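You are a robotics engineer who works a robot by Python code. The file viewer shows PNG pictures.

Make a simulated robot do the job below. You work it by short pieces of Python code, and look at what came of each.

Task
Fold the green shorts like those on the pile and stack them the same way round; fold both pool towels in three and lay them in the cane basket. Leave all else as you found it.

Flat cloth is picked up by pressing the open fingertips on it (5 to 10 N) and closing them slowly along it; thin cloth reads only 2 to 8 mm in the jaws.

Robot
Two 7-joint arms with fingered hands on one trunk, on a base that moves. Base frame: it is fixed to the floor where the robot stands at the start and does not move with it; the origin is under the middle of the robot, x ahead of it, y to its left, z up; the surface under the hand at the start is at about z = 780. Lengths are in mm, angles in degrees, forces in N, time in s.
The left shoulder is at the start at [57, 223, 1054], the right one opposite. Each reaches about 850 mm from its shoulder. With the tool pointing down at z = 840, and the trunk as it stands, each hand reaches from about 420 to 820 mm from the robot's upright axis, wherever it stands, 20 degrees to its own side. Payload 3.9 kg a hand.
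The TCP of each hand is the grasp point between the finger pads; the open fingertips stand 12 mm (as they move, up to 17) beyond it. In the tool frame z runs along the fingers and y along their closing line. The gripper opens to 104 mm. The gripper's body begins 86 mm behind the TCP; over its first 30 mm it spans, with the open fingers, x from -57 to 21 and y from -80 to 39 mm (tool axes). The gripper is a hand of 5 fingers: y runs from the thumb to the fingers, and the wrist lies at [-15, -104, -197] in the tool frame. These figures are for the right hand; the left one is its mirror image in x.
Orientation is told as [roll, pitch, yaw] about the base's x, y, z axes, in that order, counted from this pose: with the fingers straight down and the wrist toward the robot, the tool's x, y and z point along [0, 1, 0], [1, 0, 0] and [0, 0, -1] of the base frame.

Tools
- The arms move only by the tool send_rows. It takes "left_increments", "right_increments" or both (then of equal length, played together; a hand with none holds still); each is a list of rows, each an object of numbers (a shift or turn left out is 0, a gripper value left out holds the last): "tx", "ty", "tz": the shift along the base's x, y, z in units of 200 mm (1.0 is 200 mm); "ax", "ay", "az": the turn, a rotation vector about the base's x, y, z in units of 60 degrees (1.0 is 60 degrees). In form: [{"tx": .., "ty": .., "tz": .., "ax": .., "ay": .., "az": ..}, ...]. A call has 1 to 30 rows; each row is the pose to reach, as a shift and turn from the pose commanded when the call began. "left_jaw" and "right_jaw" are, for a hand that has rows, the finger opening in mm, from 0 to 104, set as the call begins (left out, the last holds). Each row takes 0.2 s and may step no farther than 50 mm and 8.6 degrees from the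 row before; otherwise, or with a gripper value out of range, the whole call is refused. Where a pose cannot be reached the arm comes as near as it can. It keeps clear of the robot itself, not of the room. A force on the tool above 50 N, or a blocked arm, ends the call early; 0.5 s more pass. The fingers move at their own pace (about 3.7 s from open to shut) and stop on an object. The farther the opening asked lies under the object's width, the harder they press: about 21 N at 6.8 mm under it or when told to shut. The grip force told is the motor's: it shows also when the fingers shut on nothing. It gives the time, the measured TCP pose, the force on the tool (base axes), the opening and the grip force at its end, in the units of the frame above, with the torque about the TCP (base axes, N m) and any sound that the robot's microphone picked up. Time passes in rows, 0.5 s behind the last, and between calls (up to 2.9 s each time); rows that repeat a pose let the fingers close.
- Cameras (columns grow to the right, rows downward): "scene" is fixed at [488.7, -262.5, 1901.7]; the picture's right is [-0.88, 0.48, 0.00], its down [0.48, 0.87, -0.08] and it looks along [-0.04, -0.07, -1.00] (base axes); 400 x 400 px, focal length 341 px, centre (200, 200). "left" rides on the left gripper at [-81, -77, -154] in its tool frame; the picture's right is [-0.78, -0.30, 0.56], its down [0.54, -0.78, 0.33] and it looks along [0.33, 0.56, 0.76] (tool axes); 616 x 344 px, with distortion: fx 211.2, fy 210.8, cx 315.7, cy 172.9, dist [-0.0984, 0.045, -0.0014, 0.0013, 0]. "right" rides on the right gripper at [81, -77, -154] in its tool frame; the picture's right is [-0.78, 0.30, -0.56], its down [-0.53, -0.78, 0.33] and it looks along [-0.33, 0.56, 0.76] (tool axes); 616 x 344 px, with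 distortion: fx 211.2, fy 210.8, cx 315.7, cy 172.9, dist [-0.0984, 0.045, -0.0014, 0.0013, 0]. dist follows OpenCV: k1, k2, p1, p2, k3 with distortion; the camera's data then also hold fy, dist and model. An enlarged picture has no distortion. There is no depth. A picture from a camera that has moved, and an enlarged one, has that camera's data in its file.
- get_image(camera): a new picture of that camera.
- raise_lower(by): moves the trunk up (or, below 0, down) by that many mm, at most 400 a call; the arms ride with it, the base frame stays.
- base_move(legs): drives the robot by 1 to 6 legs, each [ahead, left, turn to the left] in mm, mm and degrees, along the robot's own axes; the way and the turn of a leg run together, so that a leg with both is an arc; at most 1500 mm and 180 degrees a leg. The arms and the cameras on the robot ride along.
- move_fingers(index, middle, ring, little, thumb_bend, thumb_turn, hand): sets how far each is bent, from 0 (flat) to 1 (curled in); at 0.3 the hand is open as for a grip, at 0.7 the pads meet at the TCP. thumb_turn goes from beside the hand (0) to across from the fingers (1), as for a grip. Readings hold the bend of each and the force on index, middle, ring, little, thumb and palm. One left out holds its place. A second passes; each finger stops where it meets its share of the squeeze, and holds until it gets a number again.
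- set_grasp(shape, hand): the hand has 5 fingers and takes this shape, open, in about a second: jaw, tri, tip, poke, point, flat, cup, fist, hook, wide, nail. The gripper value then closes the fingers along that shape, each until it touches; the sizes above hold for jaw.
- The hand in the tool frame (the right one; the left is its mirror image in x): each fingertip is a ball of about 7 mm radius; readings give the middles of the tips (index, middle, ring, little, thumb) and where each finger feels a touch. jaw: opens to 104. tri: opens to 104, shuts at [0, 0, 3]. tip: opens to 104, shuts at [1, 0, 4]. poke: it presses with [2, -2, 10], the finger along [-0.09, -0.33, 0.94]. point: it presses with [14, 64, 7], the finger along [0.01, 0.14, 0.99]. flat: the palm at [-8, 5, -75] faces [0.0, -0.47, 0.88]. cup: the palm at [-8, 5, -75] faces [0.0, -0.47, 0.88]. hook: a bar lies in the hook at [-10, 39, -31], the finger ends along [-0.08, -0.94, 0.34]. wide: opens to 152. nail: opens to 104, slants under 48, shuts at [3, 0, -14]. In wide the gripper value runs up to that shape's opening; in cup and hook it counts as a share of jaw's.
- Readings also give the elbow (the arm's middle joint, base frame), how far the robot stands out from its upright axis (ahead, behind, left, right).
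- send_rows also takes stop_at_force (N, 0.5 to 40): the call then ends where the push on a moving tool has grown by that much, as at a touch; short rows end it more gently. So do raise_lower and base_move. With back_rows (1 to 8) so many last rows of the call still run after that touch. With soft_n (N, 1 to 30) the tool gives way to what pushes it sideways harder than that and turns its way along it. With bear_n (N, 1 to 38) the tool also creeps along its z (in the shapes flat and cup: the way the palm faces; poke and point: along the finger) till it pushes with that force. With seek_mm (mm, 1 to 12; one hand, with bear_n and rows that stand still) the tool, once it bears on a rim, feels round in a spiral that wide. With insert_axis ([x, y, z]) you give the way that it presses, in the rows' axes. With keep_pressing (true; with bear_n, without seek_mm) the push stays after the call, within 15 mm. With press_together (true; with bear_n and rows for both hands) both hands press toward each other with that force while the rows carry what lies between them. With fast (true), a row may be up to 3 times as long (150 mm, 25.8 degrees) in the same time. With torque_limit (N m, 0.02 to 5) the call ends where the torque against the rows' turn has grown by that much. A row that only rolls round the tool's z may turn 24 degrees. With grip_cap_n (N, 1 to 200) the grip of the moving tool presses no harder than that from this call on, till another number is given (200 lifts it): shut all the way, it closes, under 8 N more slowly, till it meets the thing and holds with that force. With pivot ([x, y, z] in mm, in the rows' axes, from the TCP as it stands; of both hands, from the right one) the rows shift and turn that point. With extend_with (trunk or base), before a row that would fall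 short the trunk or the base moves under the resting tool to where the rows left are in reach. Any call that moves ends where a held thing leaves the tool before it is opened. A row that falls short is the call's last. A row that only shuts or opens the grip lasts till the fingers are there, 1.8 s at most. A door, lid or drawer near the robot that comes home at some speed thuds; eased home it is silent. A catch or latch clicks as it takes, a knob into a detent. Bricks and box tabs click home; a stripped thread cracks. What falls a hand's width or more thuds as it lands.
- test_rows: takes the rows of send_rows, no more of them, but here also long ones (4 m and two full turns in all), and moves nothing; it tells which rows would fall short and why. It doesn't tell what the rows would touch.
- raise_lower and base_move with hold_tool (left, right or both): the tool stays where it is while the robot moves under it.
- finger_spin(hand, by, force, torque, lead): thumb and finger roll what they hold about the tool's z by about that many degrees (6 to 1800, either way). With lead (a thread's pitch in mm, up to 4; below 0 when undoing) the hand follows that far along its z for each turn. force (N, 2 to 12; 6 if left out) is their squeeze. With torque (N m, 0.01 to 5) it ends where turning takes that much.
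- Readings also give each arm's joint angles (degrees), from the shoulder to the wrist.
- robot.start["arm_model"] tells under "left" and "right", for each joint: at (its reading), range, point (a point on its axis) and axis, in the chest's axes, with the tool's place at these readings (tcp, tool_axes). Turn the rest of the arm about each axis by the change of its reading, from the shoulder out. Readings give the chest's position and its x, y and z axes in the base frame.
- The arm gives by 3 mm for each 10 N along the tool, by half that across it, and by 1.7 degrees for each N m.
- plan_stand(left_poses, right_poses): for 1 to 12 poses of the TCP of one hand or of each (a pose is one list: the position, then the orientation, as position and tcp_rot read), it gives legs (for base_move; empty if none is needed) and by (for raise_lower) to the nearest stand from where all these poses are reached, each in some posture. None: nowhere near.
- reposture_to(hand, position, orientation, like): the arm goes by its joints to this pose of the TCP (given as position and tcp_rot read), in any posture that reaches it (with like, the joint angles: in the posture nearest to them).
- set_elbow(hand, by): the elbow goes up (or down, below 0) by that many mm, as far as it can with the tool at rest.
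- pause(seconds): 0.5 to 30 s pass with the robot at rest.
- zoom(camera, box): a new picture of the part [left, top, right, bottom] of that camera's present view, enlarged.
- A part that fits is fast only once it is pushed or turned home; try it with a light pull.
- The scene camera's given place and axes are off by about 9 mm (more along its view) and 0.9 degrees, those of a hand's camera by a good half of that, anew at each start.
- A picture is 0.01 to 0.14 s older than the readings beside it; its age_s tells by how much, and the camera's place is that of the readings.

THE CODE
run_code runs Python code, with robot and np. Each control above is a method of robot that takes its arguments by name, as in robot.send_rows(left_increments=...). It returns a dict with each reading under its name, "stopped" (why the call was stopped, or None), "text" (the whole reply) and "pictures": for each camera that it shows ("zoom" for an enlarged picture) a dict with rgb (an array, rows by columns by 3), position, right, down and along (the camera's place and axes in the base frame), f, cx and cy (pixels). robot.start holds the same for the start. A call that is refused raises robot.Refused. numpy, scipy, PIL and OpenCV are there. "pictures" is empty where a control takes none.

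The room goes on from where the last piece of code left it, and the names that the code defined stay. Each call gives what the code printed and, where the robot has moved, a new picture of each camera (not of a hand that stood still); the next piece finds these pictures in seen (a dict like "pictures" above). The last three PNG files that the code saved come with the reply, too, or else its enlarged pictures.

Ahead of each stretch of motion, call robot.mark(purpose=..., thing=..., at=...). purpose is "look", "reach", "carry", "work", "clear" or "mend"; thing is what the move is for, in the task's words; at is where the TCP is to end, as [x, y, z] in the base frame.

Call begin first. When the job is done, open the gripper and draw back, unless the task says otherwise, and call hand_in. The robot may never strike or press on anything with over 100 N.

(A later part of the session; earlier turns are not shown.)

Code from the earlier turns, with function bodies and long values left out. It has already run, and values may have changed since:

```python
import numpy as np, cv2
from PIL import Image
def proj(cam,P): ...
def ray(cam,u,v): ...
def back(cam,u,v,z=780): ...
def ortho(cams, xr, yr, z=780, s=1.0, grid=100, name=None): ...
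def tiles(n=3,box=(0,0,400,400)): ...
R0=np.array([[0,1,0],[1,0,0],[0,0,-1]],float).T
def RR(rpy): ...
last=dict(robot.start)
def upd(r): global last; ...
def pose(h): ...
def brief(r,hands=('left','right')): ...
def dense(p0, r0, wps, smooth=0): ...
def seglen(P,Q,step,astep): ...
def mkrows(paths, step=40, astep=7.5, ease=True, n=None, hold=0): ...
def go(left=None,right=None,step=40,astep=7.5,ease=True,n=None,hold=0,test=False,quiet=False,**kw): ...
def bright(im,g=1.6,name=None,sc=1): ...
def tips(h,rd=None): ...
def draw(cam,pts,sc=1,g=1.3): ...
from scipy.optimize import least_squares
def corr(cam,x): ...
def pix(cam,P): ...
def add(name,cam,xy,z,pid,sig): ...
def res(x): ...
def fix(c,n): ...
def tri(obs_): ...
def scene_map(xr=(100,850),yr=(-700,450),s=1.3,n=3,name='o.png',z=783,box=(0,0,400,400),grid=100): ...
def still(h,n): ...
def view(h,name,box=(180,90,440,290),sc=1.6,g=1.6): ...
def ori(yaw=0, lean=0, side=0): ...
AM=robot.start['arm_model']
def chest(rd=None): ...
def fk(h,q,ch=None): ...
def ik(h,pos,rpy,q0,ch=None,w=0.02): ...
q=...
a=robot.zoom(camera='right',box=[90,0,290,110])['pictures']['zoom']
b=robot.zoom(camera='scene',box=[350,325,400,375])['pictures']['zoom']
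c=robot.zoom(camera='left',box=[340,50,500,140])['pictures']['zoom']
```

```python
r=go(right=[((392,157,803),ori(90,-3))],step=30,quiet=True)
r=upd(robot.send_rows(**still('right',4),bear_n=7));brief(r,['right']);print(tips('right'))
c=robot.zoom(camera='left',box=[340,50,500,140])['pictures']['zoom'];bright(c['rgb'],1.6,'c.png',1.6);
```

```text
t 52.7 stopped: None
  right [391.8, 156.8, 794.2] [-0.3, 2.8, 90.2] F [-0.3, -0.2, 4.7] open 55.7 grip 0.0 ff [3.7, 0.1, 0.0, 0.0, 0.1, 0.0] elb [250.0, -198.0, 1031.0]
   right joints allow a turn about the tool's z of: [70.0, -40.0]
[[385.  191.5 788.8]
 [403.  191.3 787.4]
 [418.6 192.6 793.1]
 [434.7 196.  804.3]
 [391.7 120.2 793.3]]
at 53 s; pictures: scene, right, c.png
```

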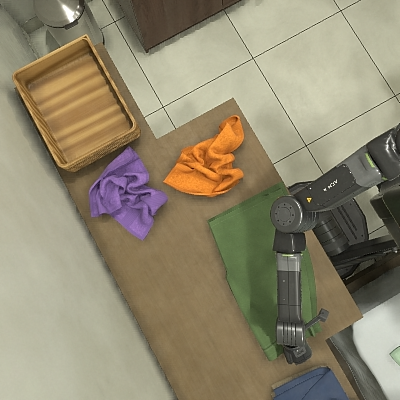

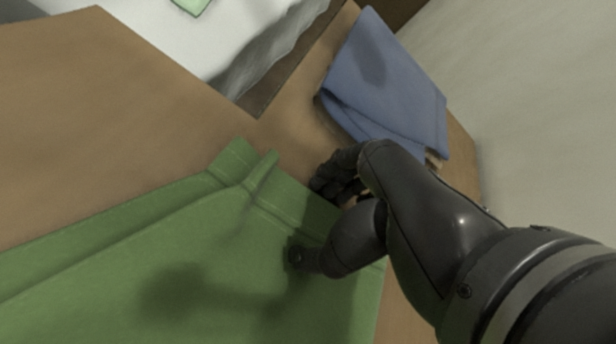

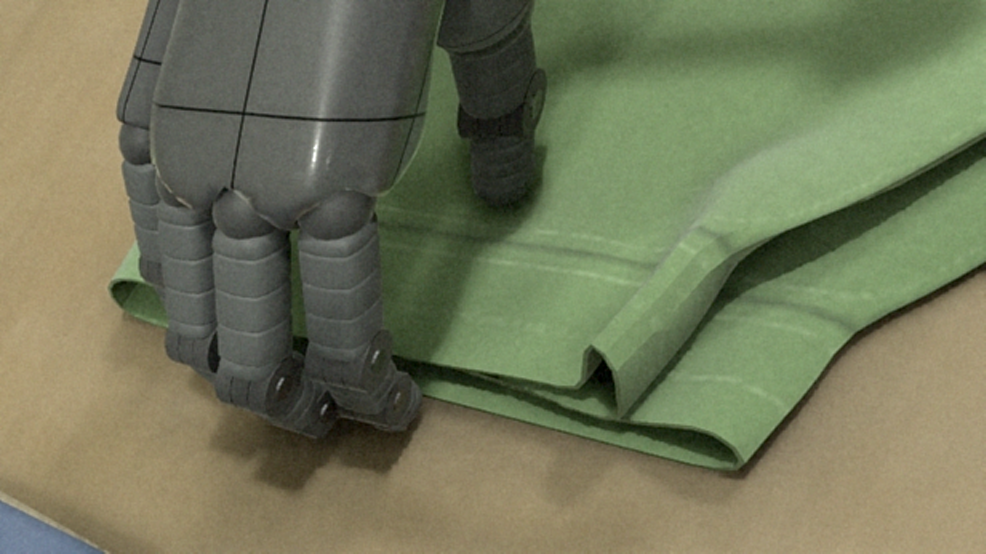

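```python
rows=[dict(ax=3/60.) for _ in range(3)]
r=upd(robot.send_rows(right_increments=rows,bear_n=8));brief(r,['right']);print(tips('right'))
r=upd(robot.send_rows(**still('right',11),right_jaw=0,bear_n=7));brief(r,['right']);print(r['right_fingertips'])
c=robot.zoom(camera='left',box=[340,50,500,140])['pictures']['zoom'];bright(c['rgb'],1.6,'c.png',1.6);
view('right','a.png');
```

```text
t 53.5 stopped: None
  right [392.2, 157.2, 794.5] [-0.3, 0.2, 89.9] F [-0.7, -0.2, 9.1] open 56.8 grip 0.1 ff [0.0, 0.0, 0.1, 0.0, 0.0, 0.1] elb [247.0, -204.0, 1027.0]
   right joints allow a turn about the tool's z of: [70.0, -40.0]
[[385.9 193.6 790.2]
 [403.6 192.  789.2]
 [419.2 192.9 795. ]
 [435.3 195.7 806.4]
 [392.4 119.4 791.7]]
t 58.1 stopped: None
  right [392.9, 155.8, 795.0] [-0.3, 0.1, 89.9] F [0.6, -2.5, 7.8] open 0.0 grip 21.2 ff [0.0, 0.0, 0.0, 0.0, 0.0, 0.0] elb [247.0, -205.0, 1026.0]
   right joints allow a turn about the tool's z of: [70.0, -40.0]
[[6.6, -4.1, 2.0], [-12.3, -3.6, 1.4], [-27.2, -0.7, -0.1], [-43.0, 1.9, -11.4], [-0.1, -19.7, 2.0]]
at 58 s; pictures: scene, right, c.png, a.png
```

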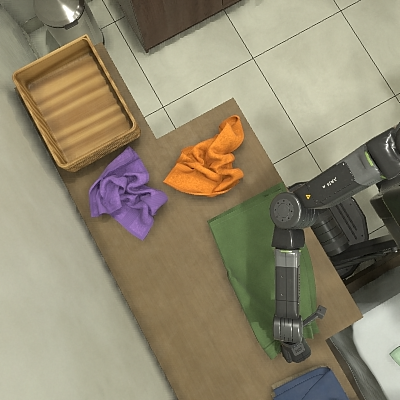

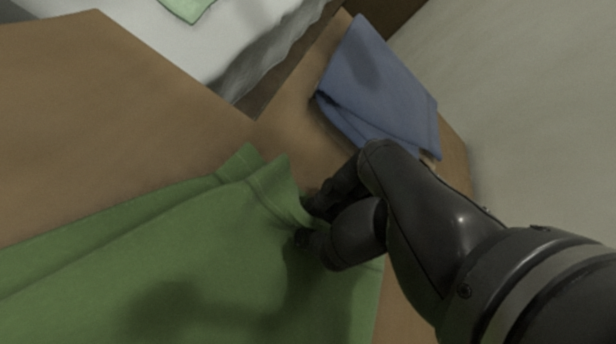

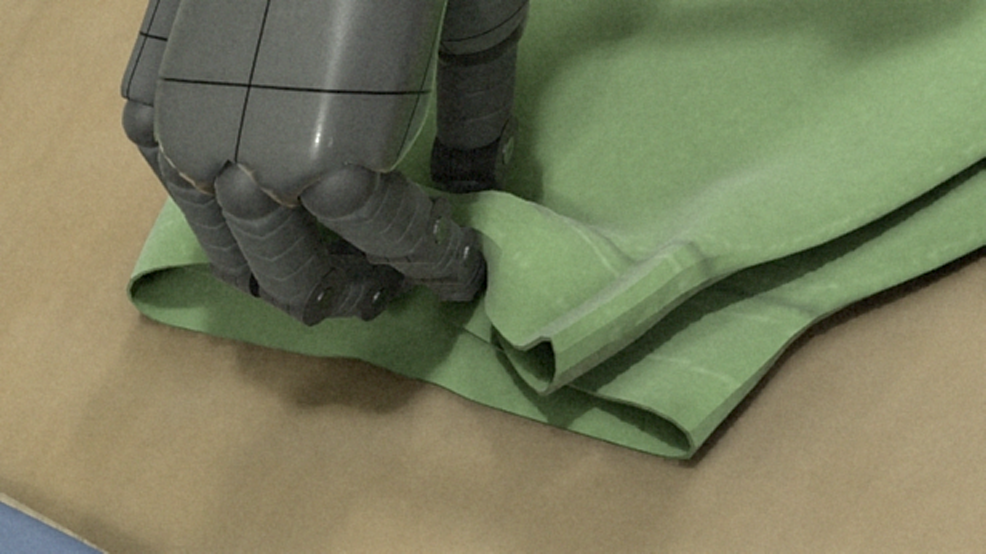

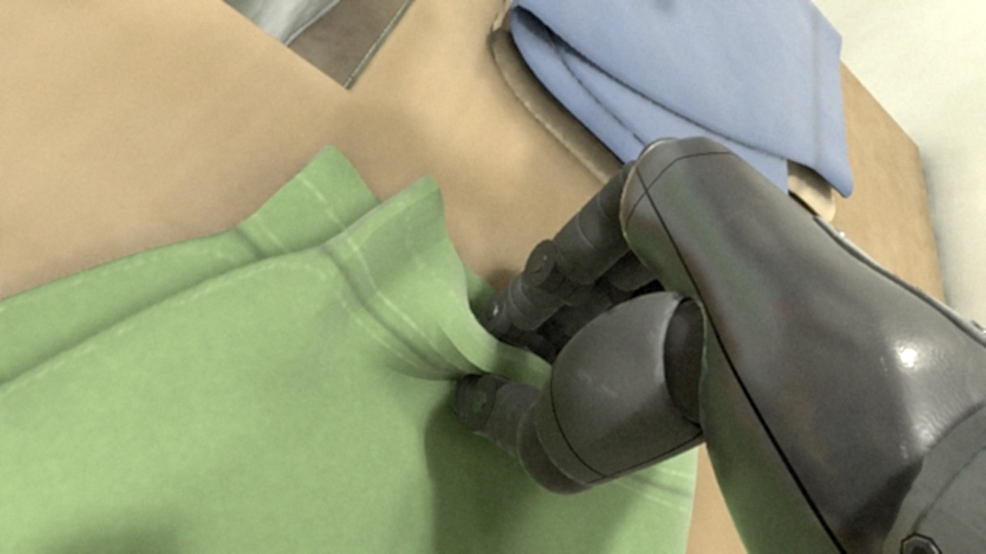

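```python
robot.mark(purpose='work',thing='green shorts, fold waist over legs',at=[393,154,828])
r=go(right=[((393,154,830),ori(90,0))],step=15)
c=robot.zoom(camera='left',box=[340,35,500,140])['pictures']['zoom'];bright(c['rgb'],1.6,'c.png',1.6);
view('right','a.png');
```

```text
t 59.3 stopped: None
  right [391.8, 153.8, 826.2] [0.2, -0.3, 90.0] F [0.1, -0.7, -0.6] open 0.0 grip 20.6 ff [0.1, 0.0, 0.0, 0.1, 0.0, 0.0] elb [253.0, -215.0, 1033.0]
   right joints allow a turn about the tool's z of: [80.0, -50.0]
at 59 s; pictures: scene, right, c.png, a.png
```

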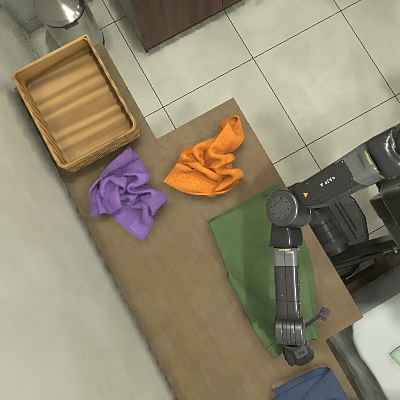

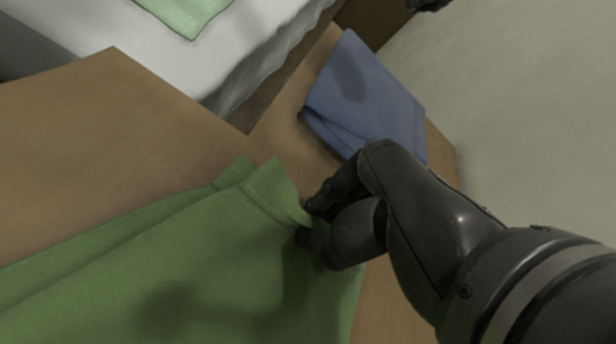

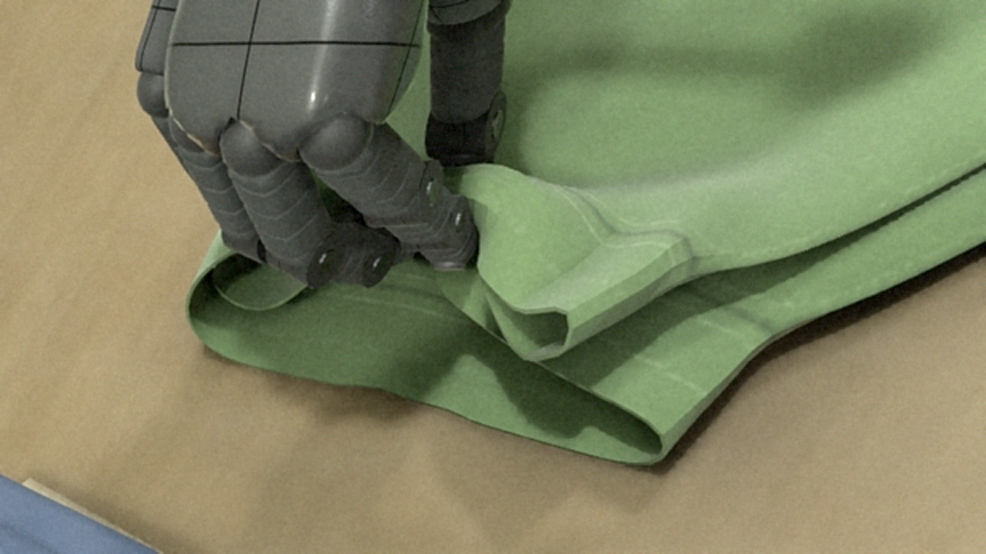

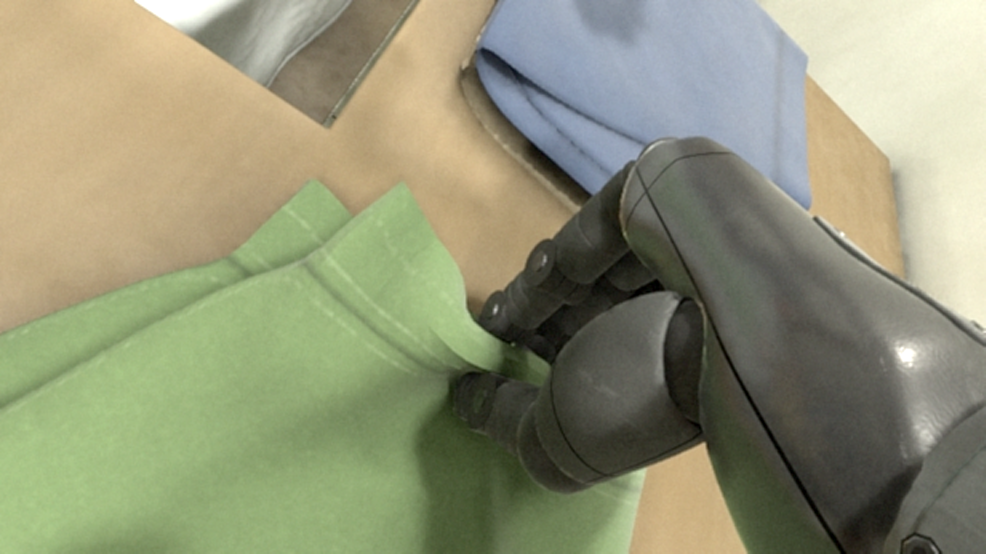

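```python
robot.mark(purpose='work',thing='green shorts, fold waist over legs',at=[392,-60,990])
r=go(right=[((393,135,890),ori(90,4)),((393,80,950),ori(90,12)),((392,10,985),ori(90,20)),((391,-60,992),ori(90,27))],step=30)
c=robot.zoom(camera='left',box=[380,0,616,132])['pictures']['zoom'];bright(c['rgb'],1.6,'c.png',1.6);
T1=scene_map(xr=(120,600),yr=(-450,300),s=1.6,box=(170,160,350,400),z=790,n=2)
```

```text
t 62.6 stopped: None
  right [391.5, -60.1, 992.5] [-0.1, -26.7, 90.0] F [-0.2, 0.4, -0.2] open 0.0 grip 21.1 ff [0.0, 0.1, 0.0, 0.0, 0.0, 0.1] elb [174.0, -425.0, 1053.0]
   right joints allow a turn about the tool's z of: [180.0, -150.0]
at 64 s; pictures: scene, right, c.png, o.png
```

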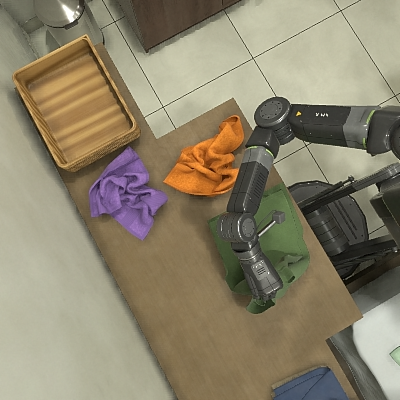

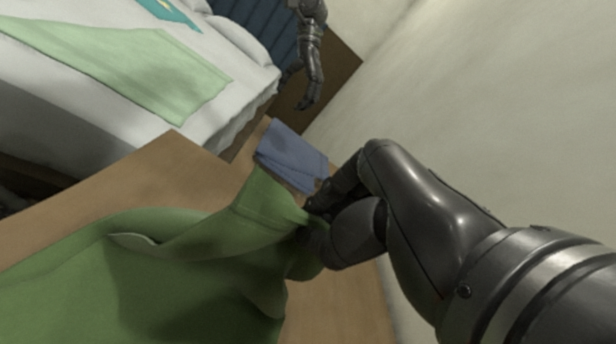

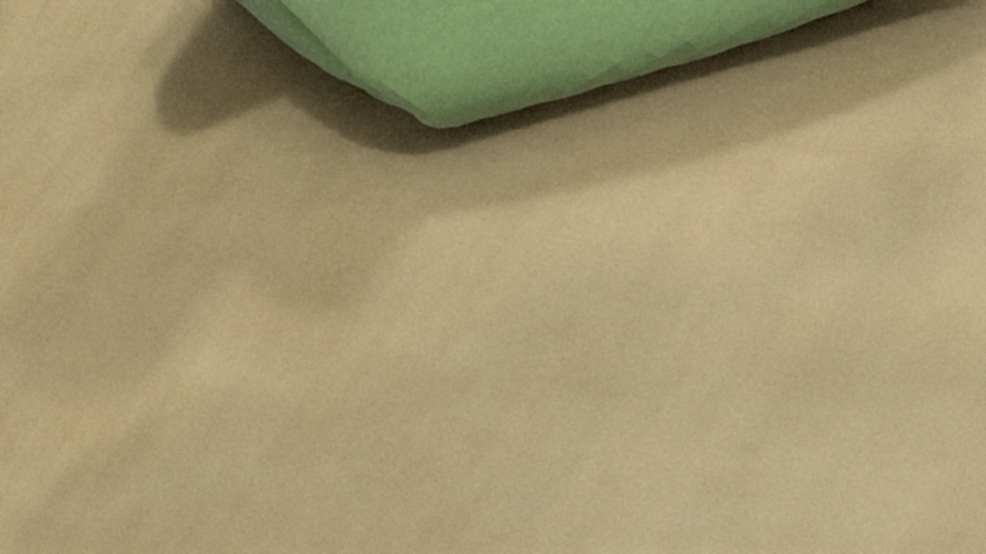

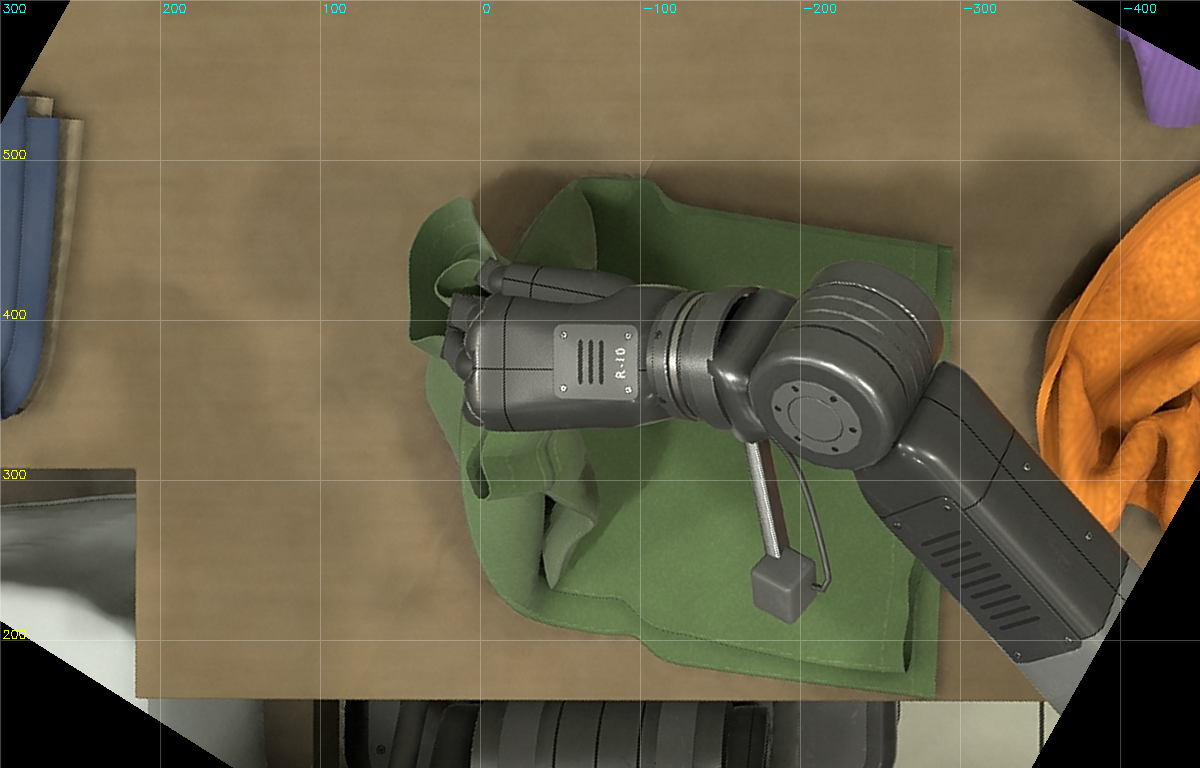

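```python
zs=robot.zoom(camera='scene',box=[215,230,315,330])['pictures']['zoom'];bright(zs['rgb'],1.4,'a.png',2.5)
view('right','b.png',box=(0,100,400,344),sc=2,g=1.9)
bright(robot.get_image(camera='left')['pictures']['left']['rgb'],1.6,'c.png',1.5);
```

```text
at 64 s; pictures: a.png, b.png, c.png
```

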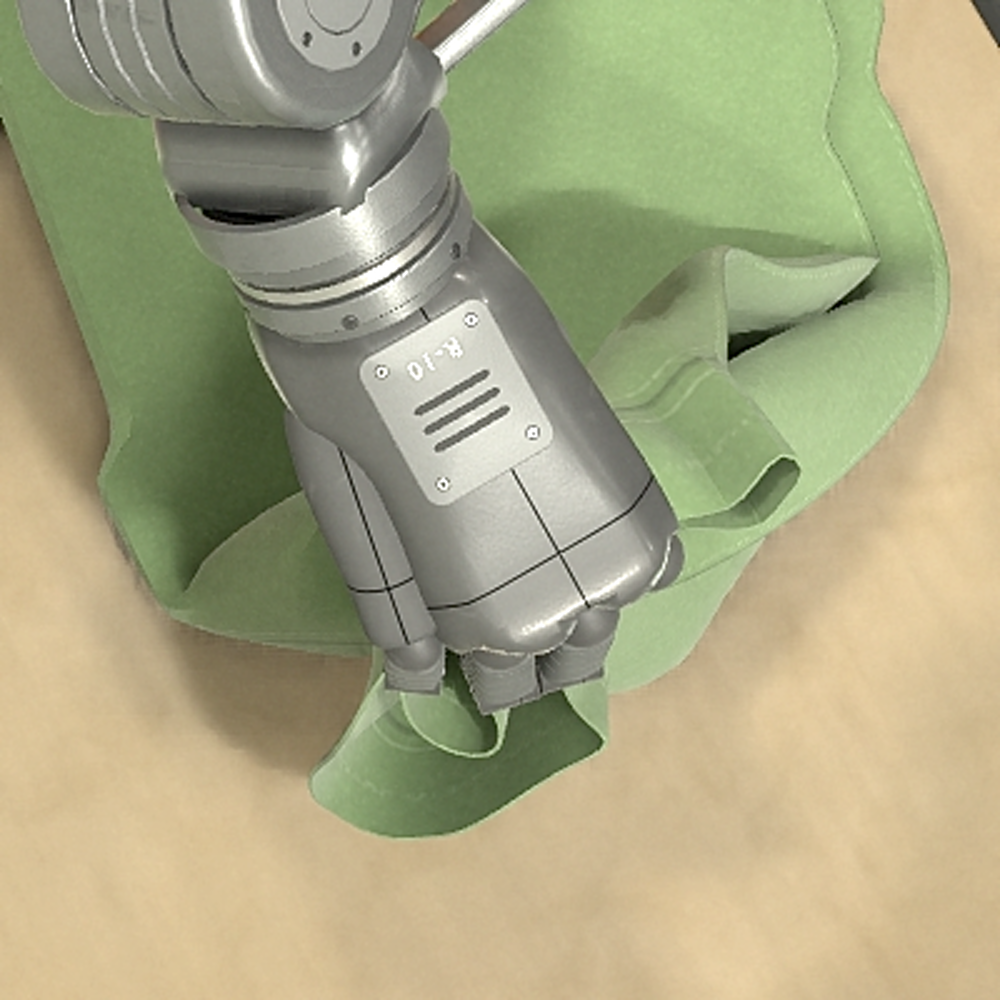

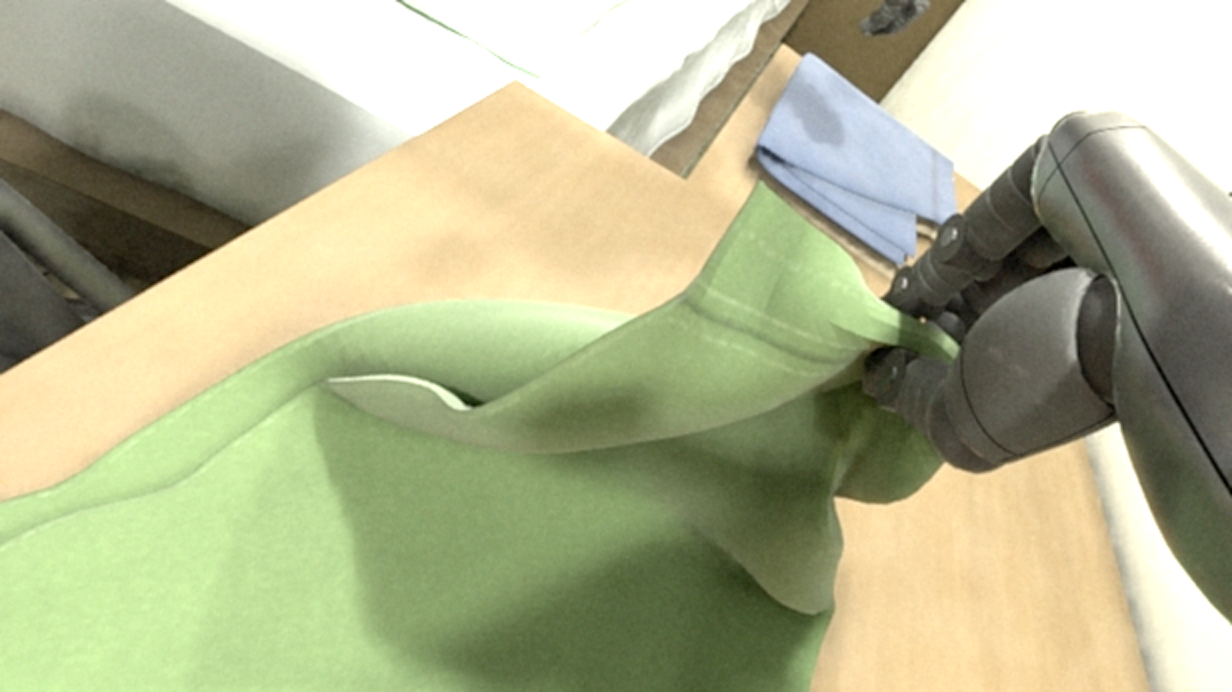

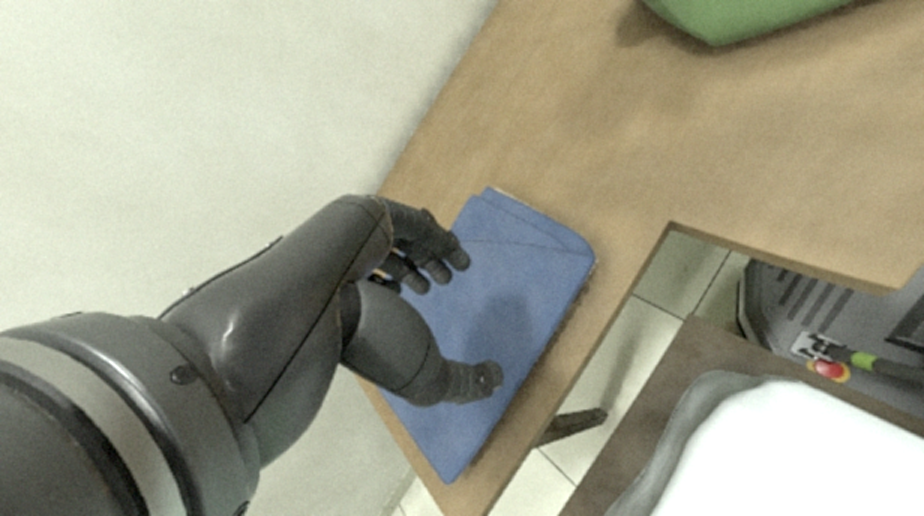

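```python
robot.mark(purpose='work',thing='green shorts, fold waist over legs',at=[385,-297,840])
r=go(right=[((390,-140,995),ori(90,33)),((388,-205,968),ori(90,38)),((386,-258,922),ori(90,40)),((385,-288,872),ori(90,38)),((385,-297,842),ori(90,36))],step=28)
T1=scene_map(xr=(120,600),yr=(-450,150),s=2,box=(170,160,350,360),z=800,n=2)
view('right','b.png',box=(0,60,400,344),sc=1.6,g=1.7);
```

```text
t 66.8 stopped: None
  right [385.3, -297.2, 841.8] [0.2, -36.3, 90.0] F [0.0, 0.0, 0.7] open 0.0 grip 21.5 ff [0.1, 0.0, 0.0, 0.0, 0.0, 0.1] elb [120.0, -446.0, 1039.0]
   right joints allow a turn about the tool's z of: [80.0, -80.0]
at 67 s; pictures: scene, right, o.png, b.png
```

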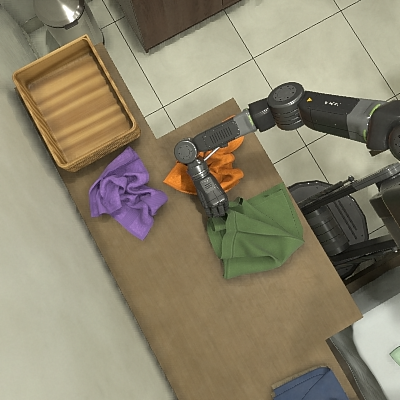

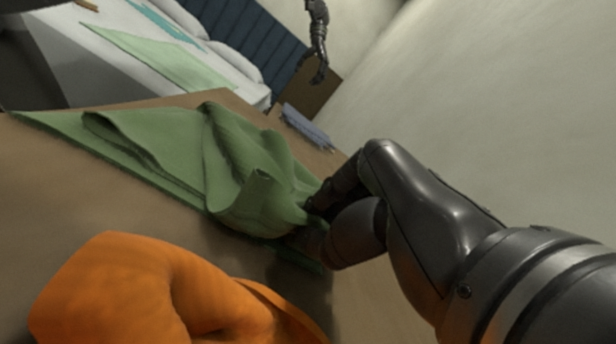

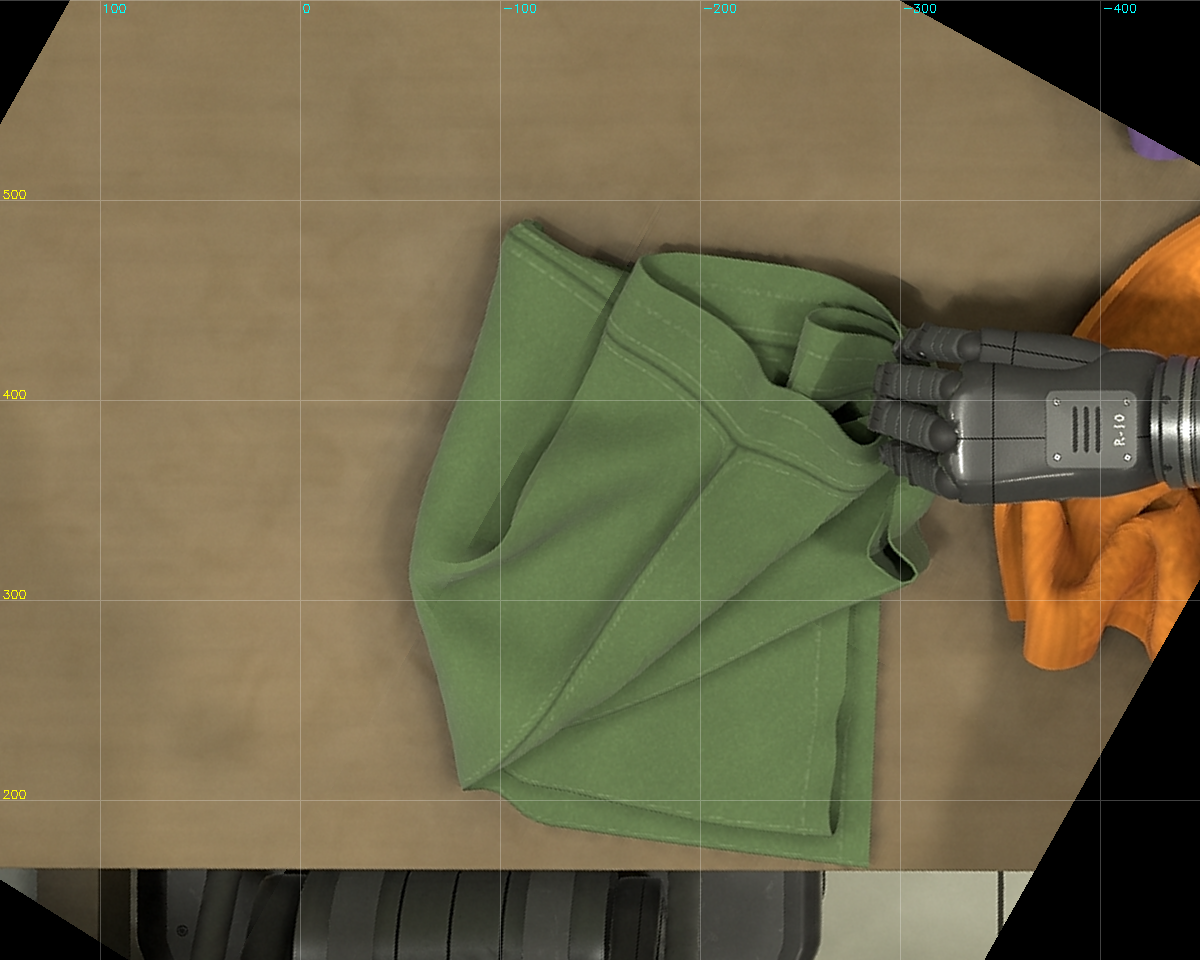

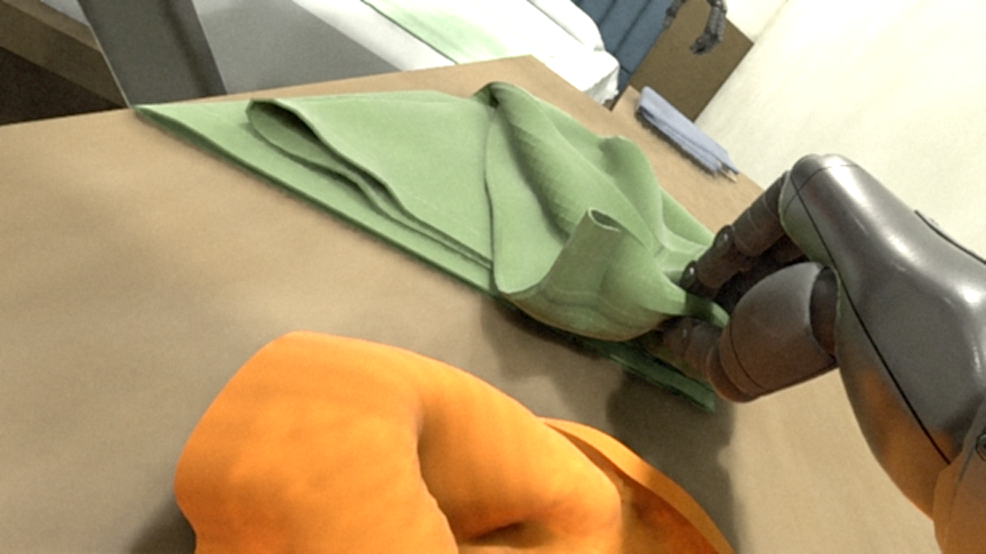

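```python
robot.mark(purpose='clear',thing='green shorts',at=[380,-360,900])
r=go(right=[((384,-300,832),ori(90,30)),((384,-304,832),ori(90,28)),((383,-330,850),ori(90,22))],n=8,ease=False,right_jaw=45,quiet=True)
r=go(right=[((375,-385,915),ori(85,25))],step=30)
T1=scene_map(xr=(140,560),yr=(-420,0),s=2.5,box=(190,170,320,300),z=800,n=2,grid=50)
view('right','b.png',box=(100,40,420,300),sc=1.6,g=1.7);
```

```text
t 70.9 stopped: None
  right [374.6, -385.7, 915.7] [-0.1, -24.7, 84.7] F [-0.1, 0.1, 0.7] open 45.6 grip 0.1 ff [0.1, 0.1, 0.0, 0.0, 0.0, 0.1] elb [80.0, -508.0, 1105.0]
   right joints allow a turn about the tool's z of: [130.0, -90.0]
at 71 s; pictures: scene, right, o.png, b.png
```

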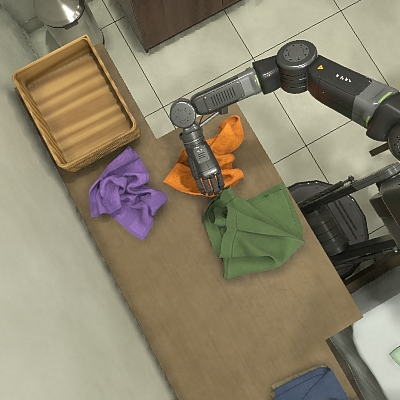

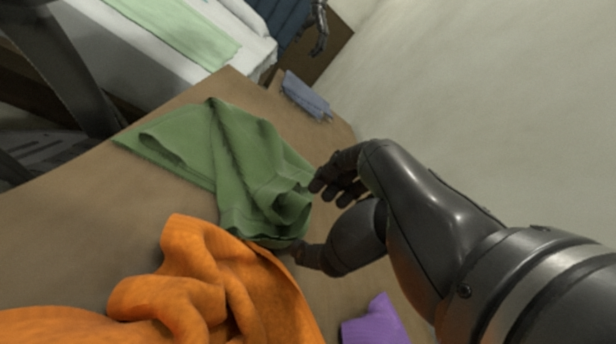

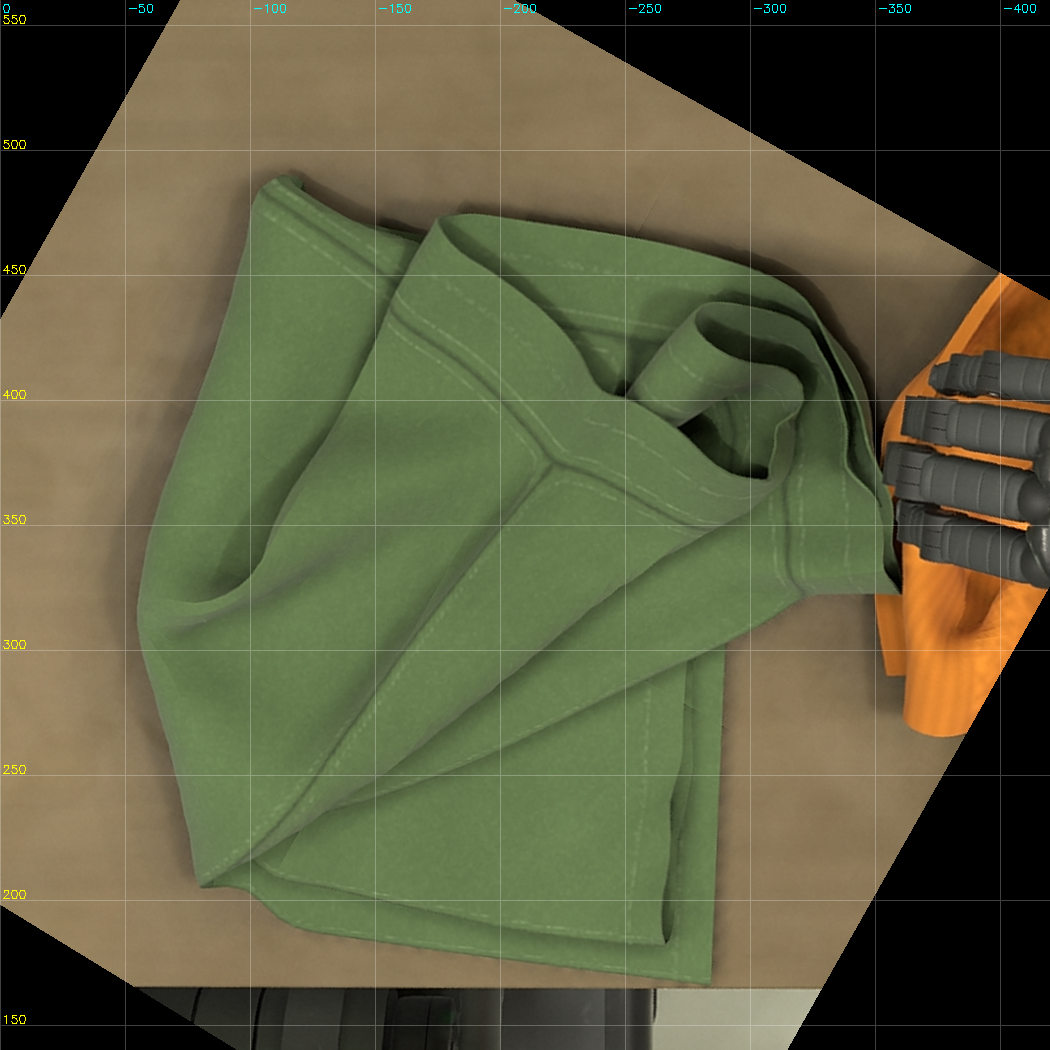

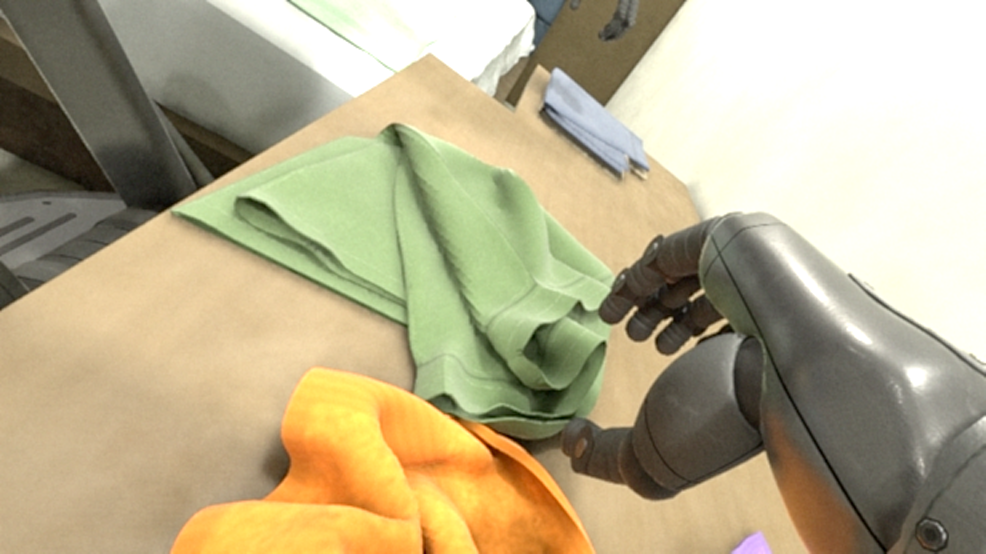

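```python
zr=fix(robot.zoom(camera='right',box=[205,150,345,260])['pictures']['zoom'],'right')
im=bright(zr['rgb'],1.7,sc=2).copy()
S1=fix(robot.zoom(camera='scene',box=[195,180,262,247])['pictures']['zoom'],'scene')
pts={'a':(433,-278),'b':(402,-245),'c':(472,-177),'d':(440,-320),'e':(375,-220),'f':(410,-320),'g':(370,-305),'h':(462,-270),'i':(322,-360)}
for k,p in pts.items():
    uv=pix(S1,[*p,800])
    for z in (790,800,810,820,830,840):
        u,v=pix(zr,back(S1,*uv,z))*2
        cv2.circle(im,(int(u),int(v)),2,(255,0,0) if z!=800 else (0,0,255),-1)
    cv2.putText(im,k,(int(u)+4,int(v)),0,.6,(255,255,0),2)
Image.fromarray(im).save('a.png');print(im.shape)
```

```text
(692, 1232, 3)
at 71 s; pictures: a.png
```

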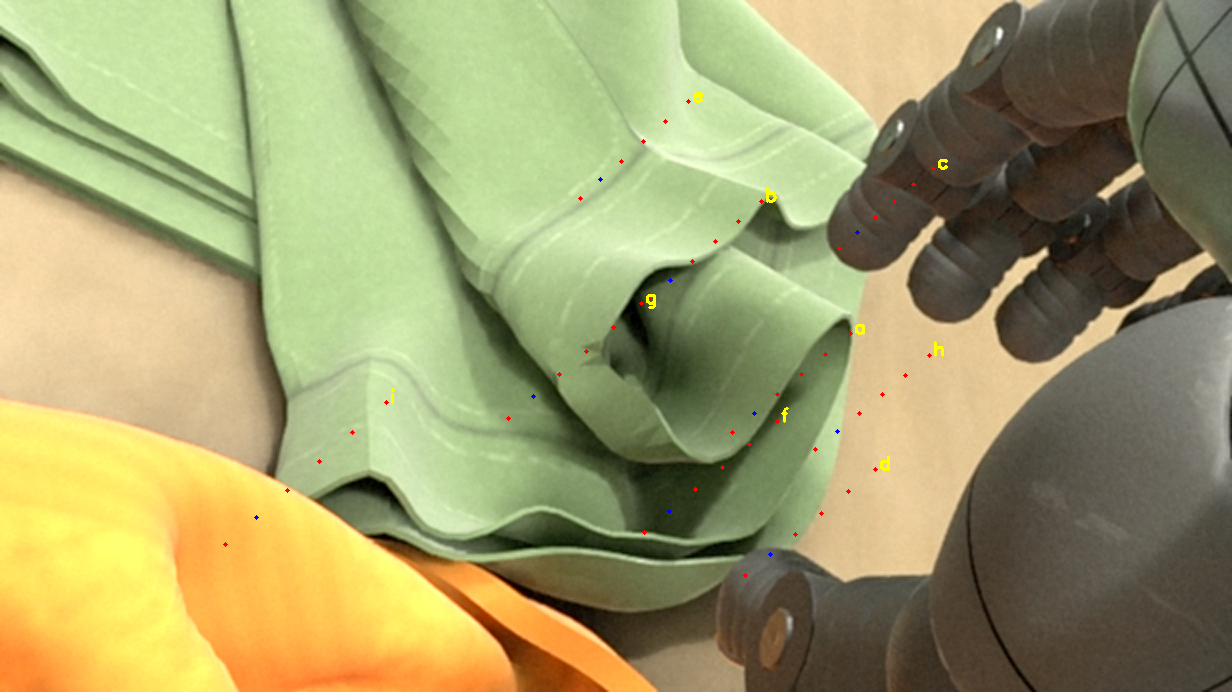

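```python
robot.mark(purpose='mend',thing='green shorts, centre of the waistband',at=[433,-296,812])
r=go(right=[((415,-325,905),ori(35,0)),((433,-296,875),ori(3,-12)),((433,-296,813),ori(3,-12))],step=30,right_jaw=62)
print(tips('right'),r['right_joint angles'])
view('right','b.png',box=(200,110,420,300),sc=1.6,g=1.7);
```

```text
t 74.3 stopped: None
  right [433.2, -294.9, 812.5] [0.2, 11.8, 3.4] F [0.1, -0.1, -0.2] open 60.8 grip 0.0 ff [0.0, 0.0, 0.0, 0.1, 0.1, 0.0] elb [112.0, -466.0, 1057.0]
   right joints allow a turn about the tool's z of: [80.0, -170.0]
[[ 468.4 -286.7  800.5]
 [ 470.4 -304.1  799.9]
 [ 472.9 -320.5  804.2]
 [ 477.7 -334.   815.4]
 [ 394.7 -297.   817.2]] [23.5, 50.2, -41.0, 99.9, 39.2, -64.9, 33.2]
at 74 s; pictures: scene, right, b.png
```

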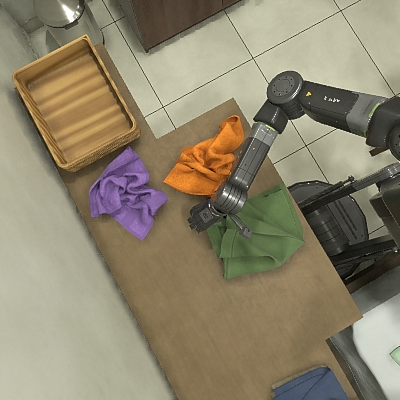

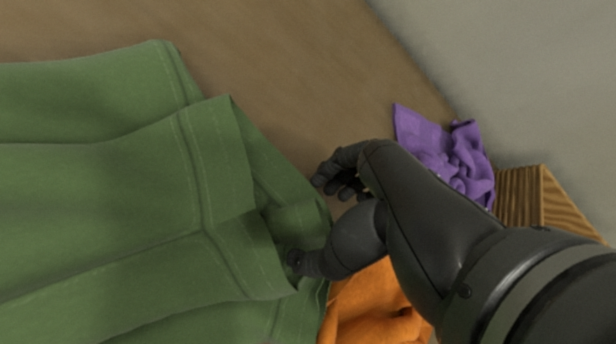

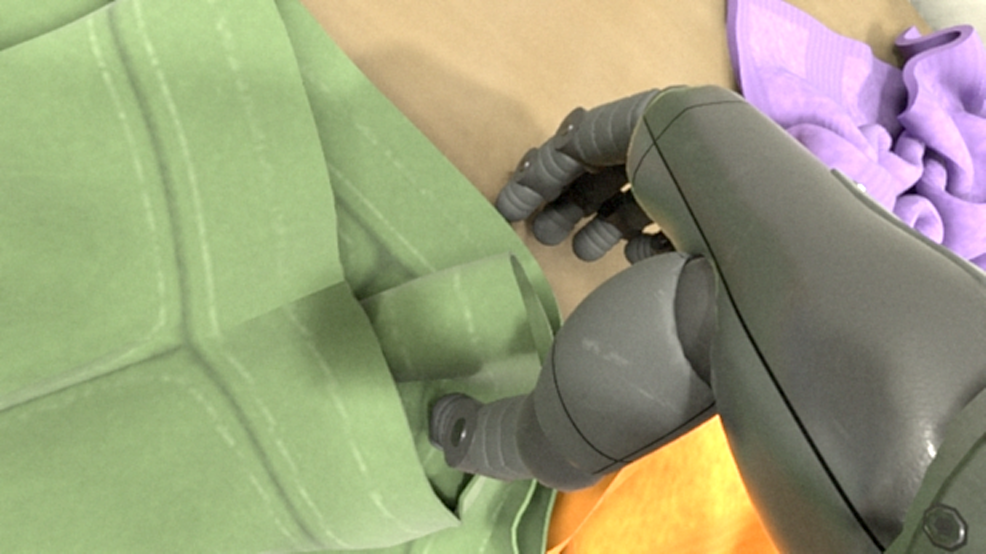

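```python
r=upd(robot.send_rows(**still('right',10),right_jaw=0));brief(r,['right']);print(r['right_fingertips'])
view('right','b.png',box=(200,110,420,300),sc=1.6,g=1.7);
```

```text
t 79.1 stopped: None
  right [433.3, -294.9, 812.9] [0.2, 11.7, 3.4] F [0.0, 0.1, 0.2] open 0.0 grip 21.1 ff [0.0, 0.1, 0.0, 0.0, 0.1, 0.1] elb [112.0, -466.0, 1058.0]
   right joints allow a turn about the tool's z of: [80.0, -170.0]
[[8.4, 6.3, 5.5], [-12.8, 2.2, 4.8], [-28.5, -0.3, -0.1], [-43.2, 2.4, -12.0], [0.7, -8.7, 4.4]]
at 79 s; pictures: scene, right, b.png
```

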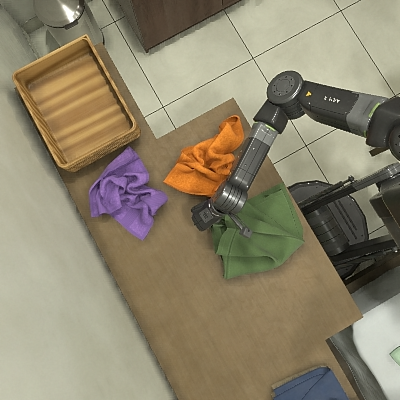

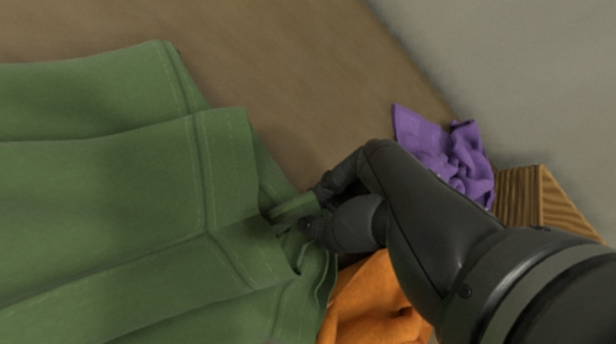

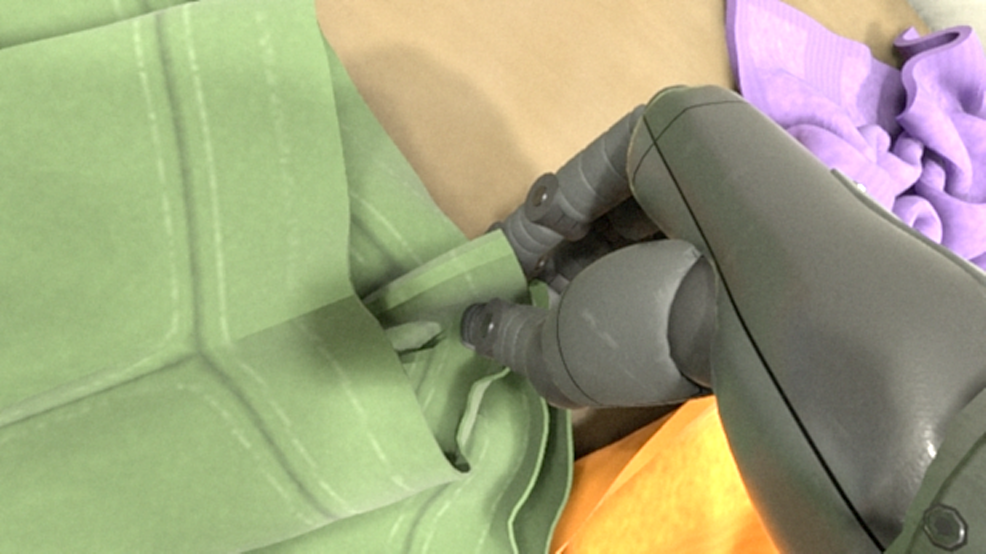

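```python
robot.mark(purpose='mend',thing='green shorts, centre of the waistband',at=[474,-342,828])
r=go(right=[((452,-318,834),(15,6,-8)),((474,-342,828),(32,0,-15))],step=15,astep=5)
view('right','b.png',box=(60,20,420,344),sc=1.6,g=1.7)
T1=scene_map(xr=(140,560),yr=(-420,0),s=2.5,box=(190,170,320,300),z=800,n=2,grid=50)
```

```text
t 81.7 stopped: None
  right [473.6, -342.5, 828.1] [32.2, 0.1, -15.3] F [-0.6, 0.9, 0.4] open 0.0 grip 20.8 ff [0.0, 0.0, 0.0, 0.0, 0.0, 0.0] elb [55.0, -488.0, 1064.0]
   right joints allow a turn about the tool's z of: [170.0, 0.0]
at 82 s; pictures: scene, right, b.png, o.png
```

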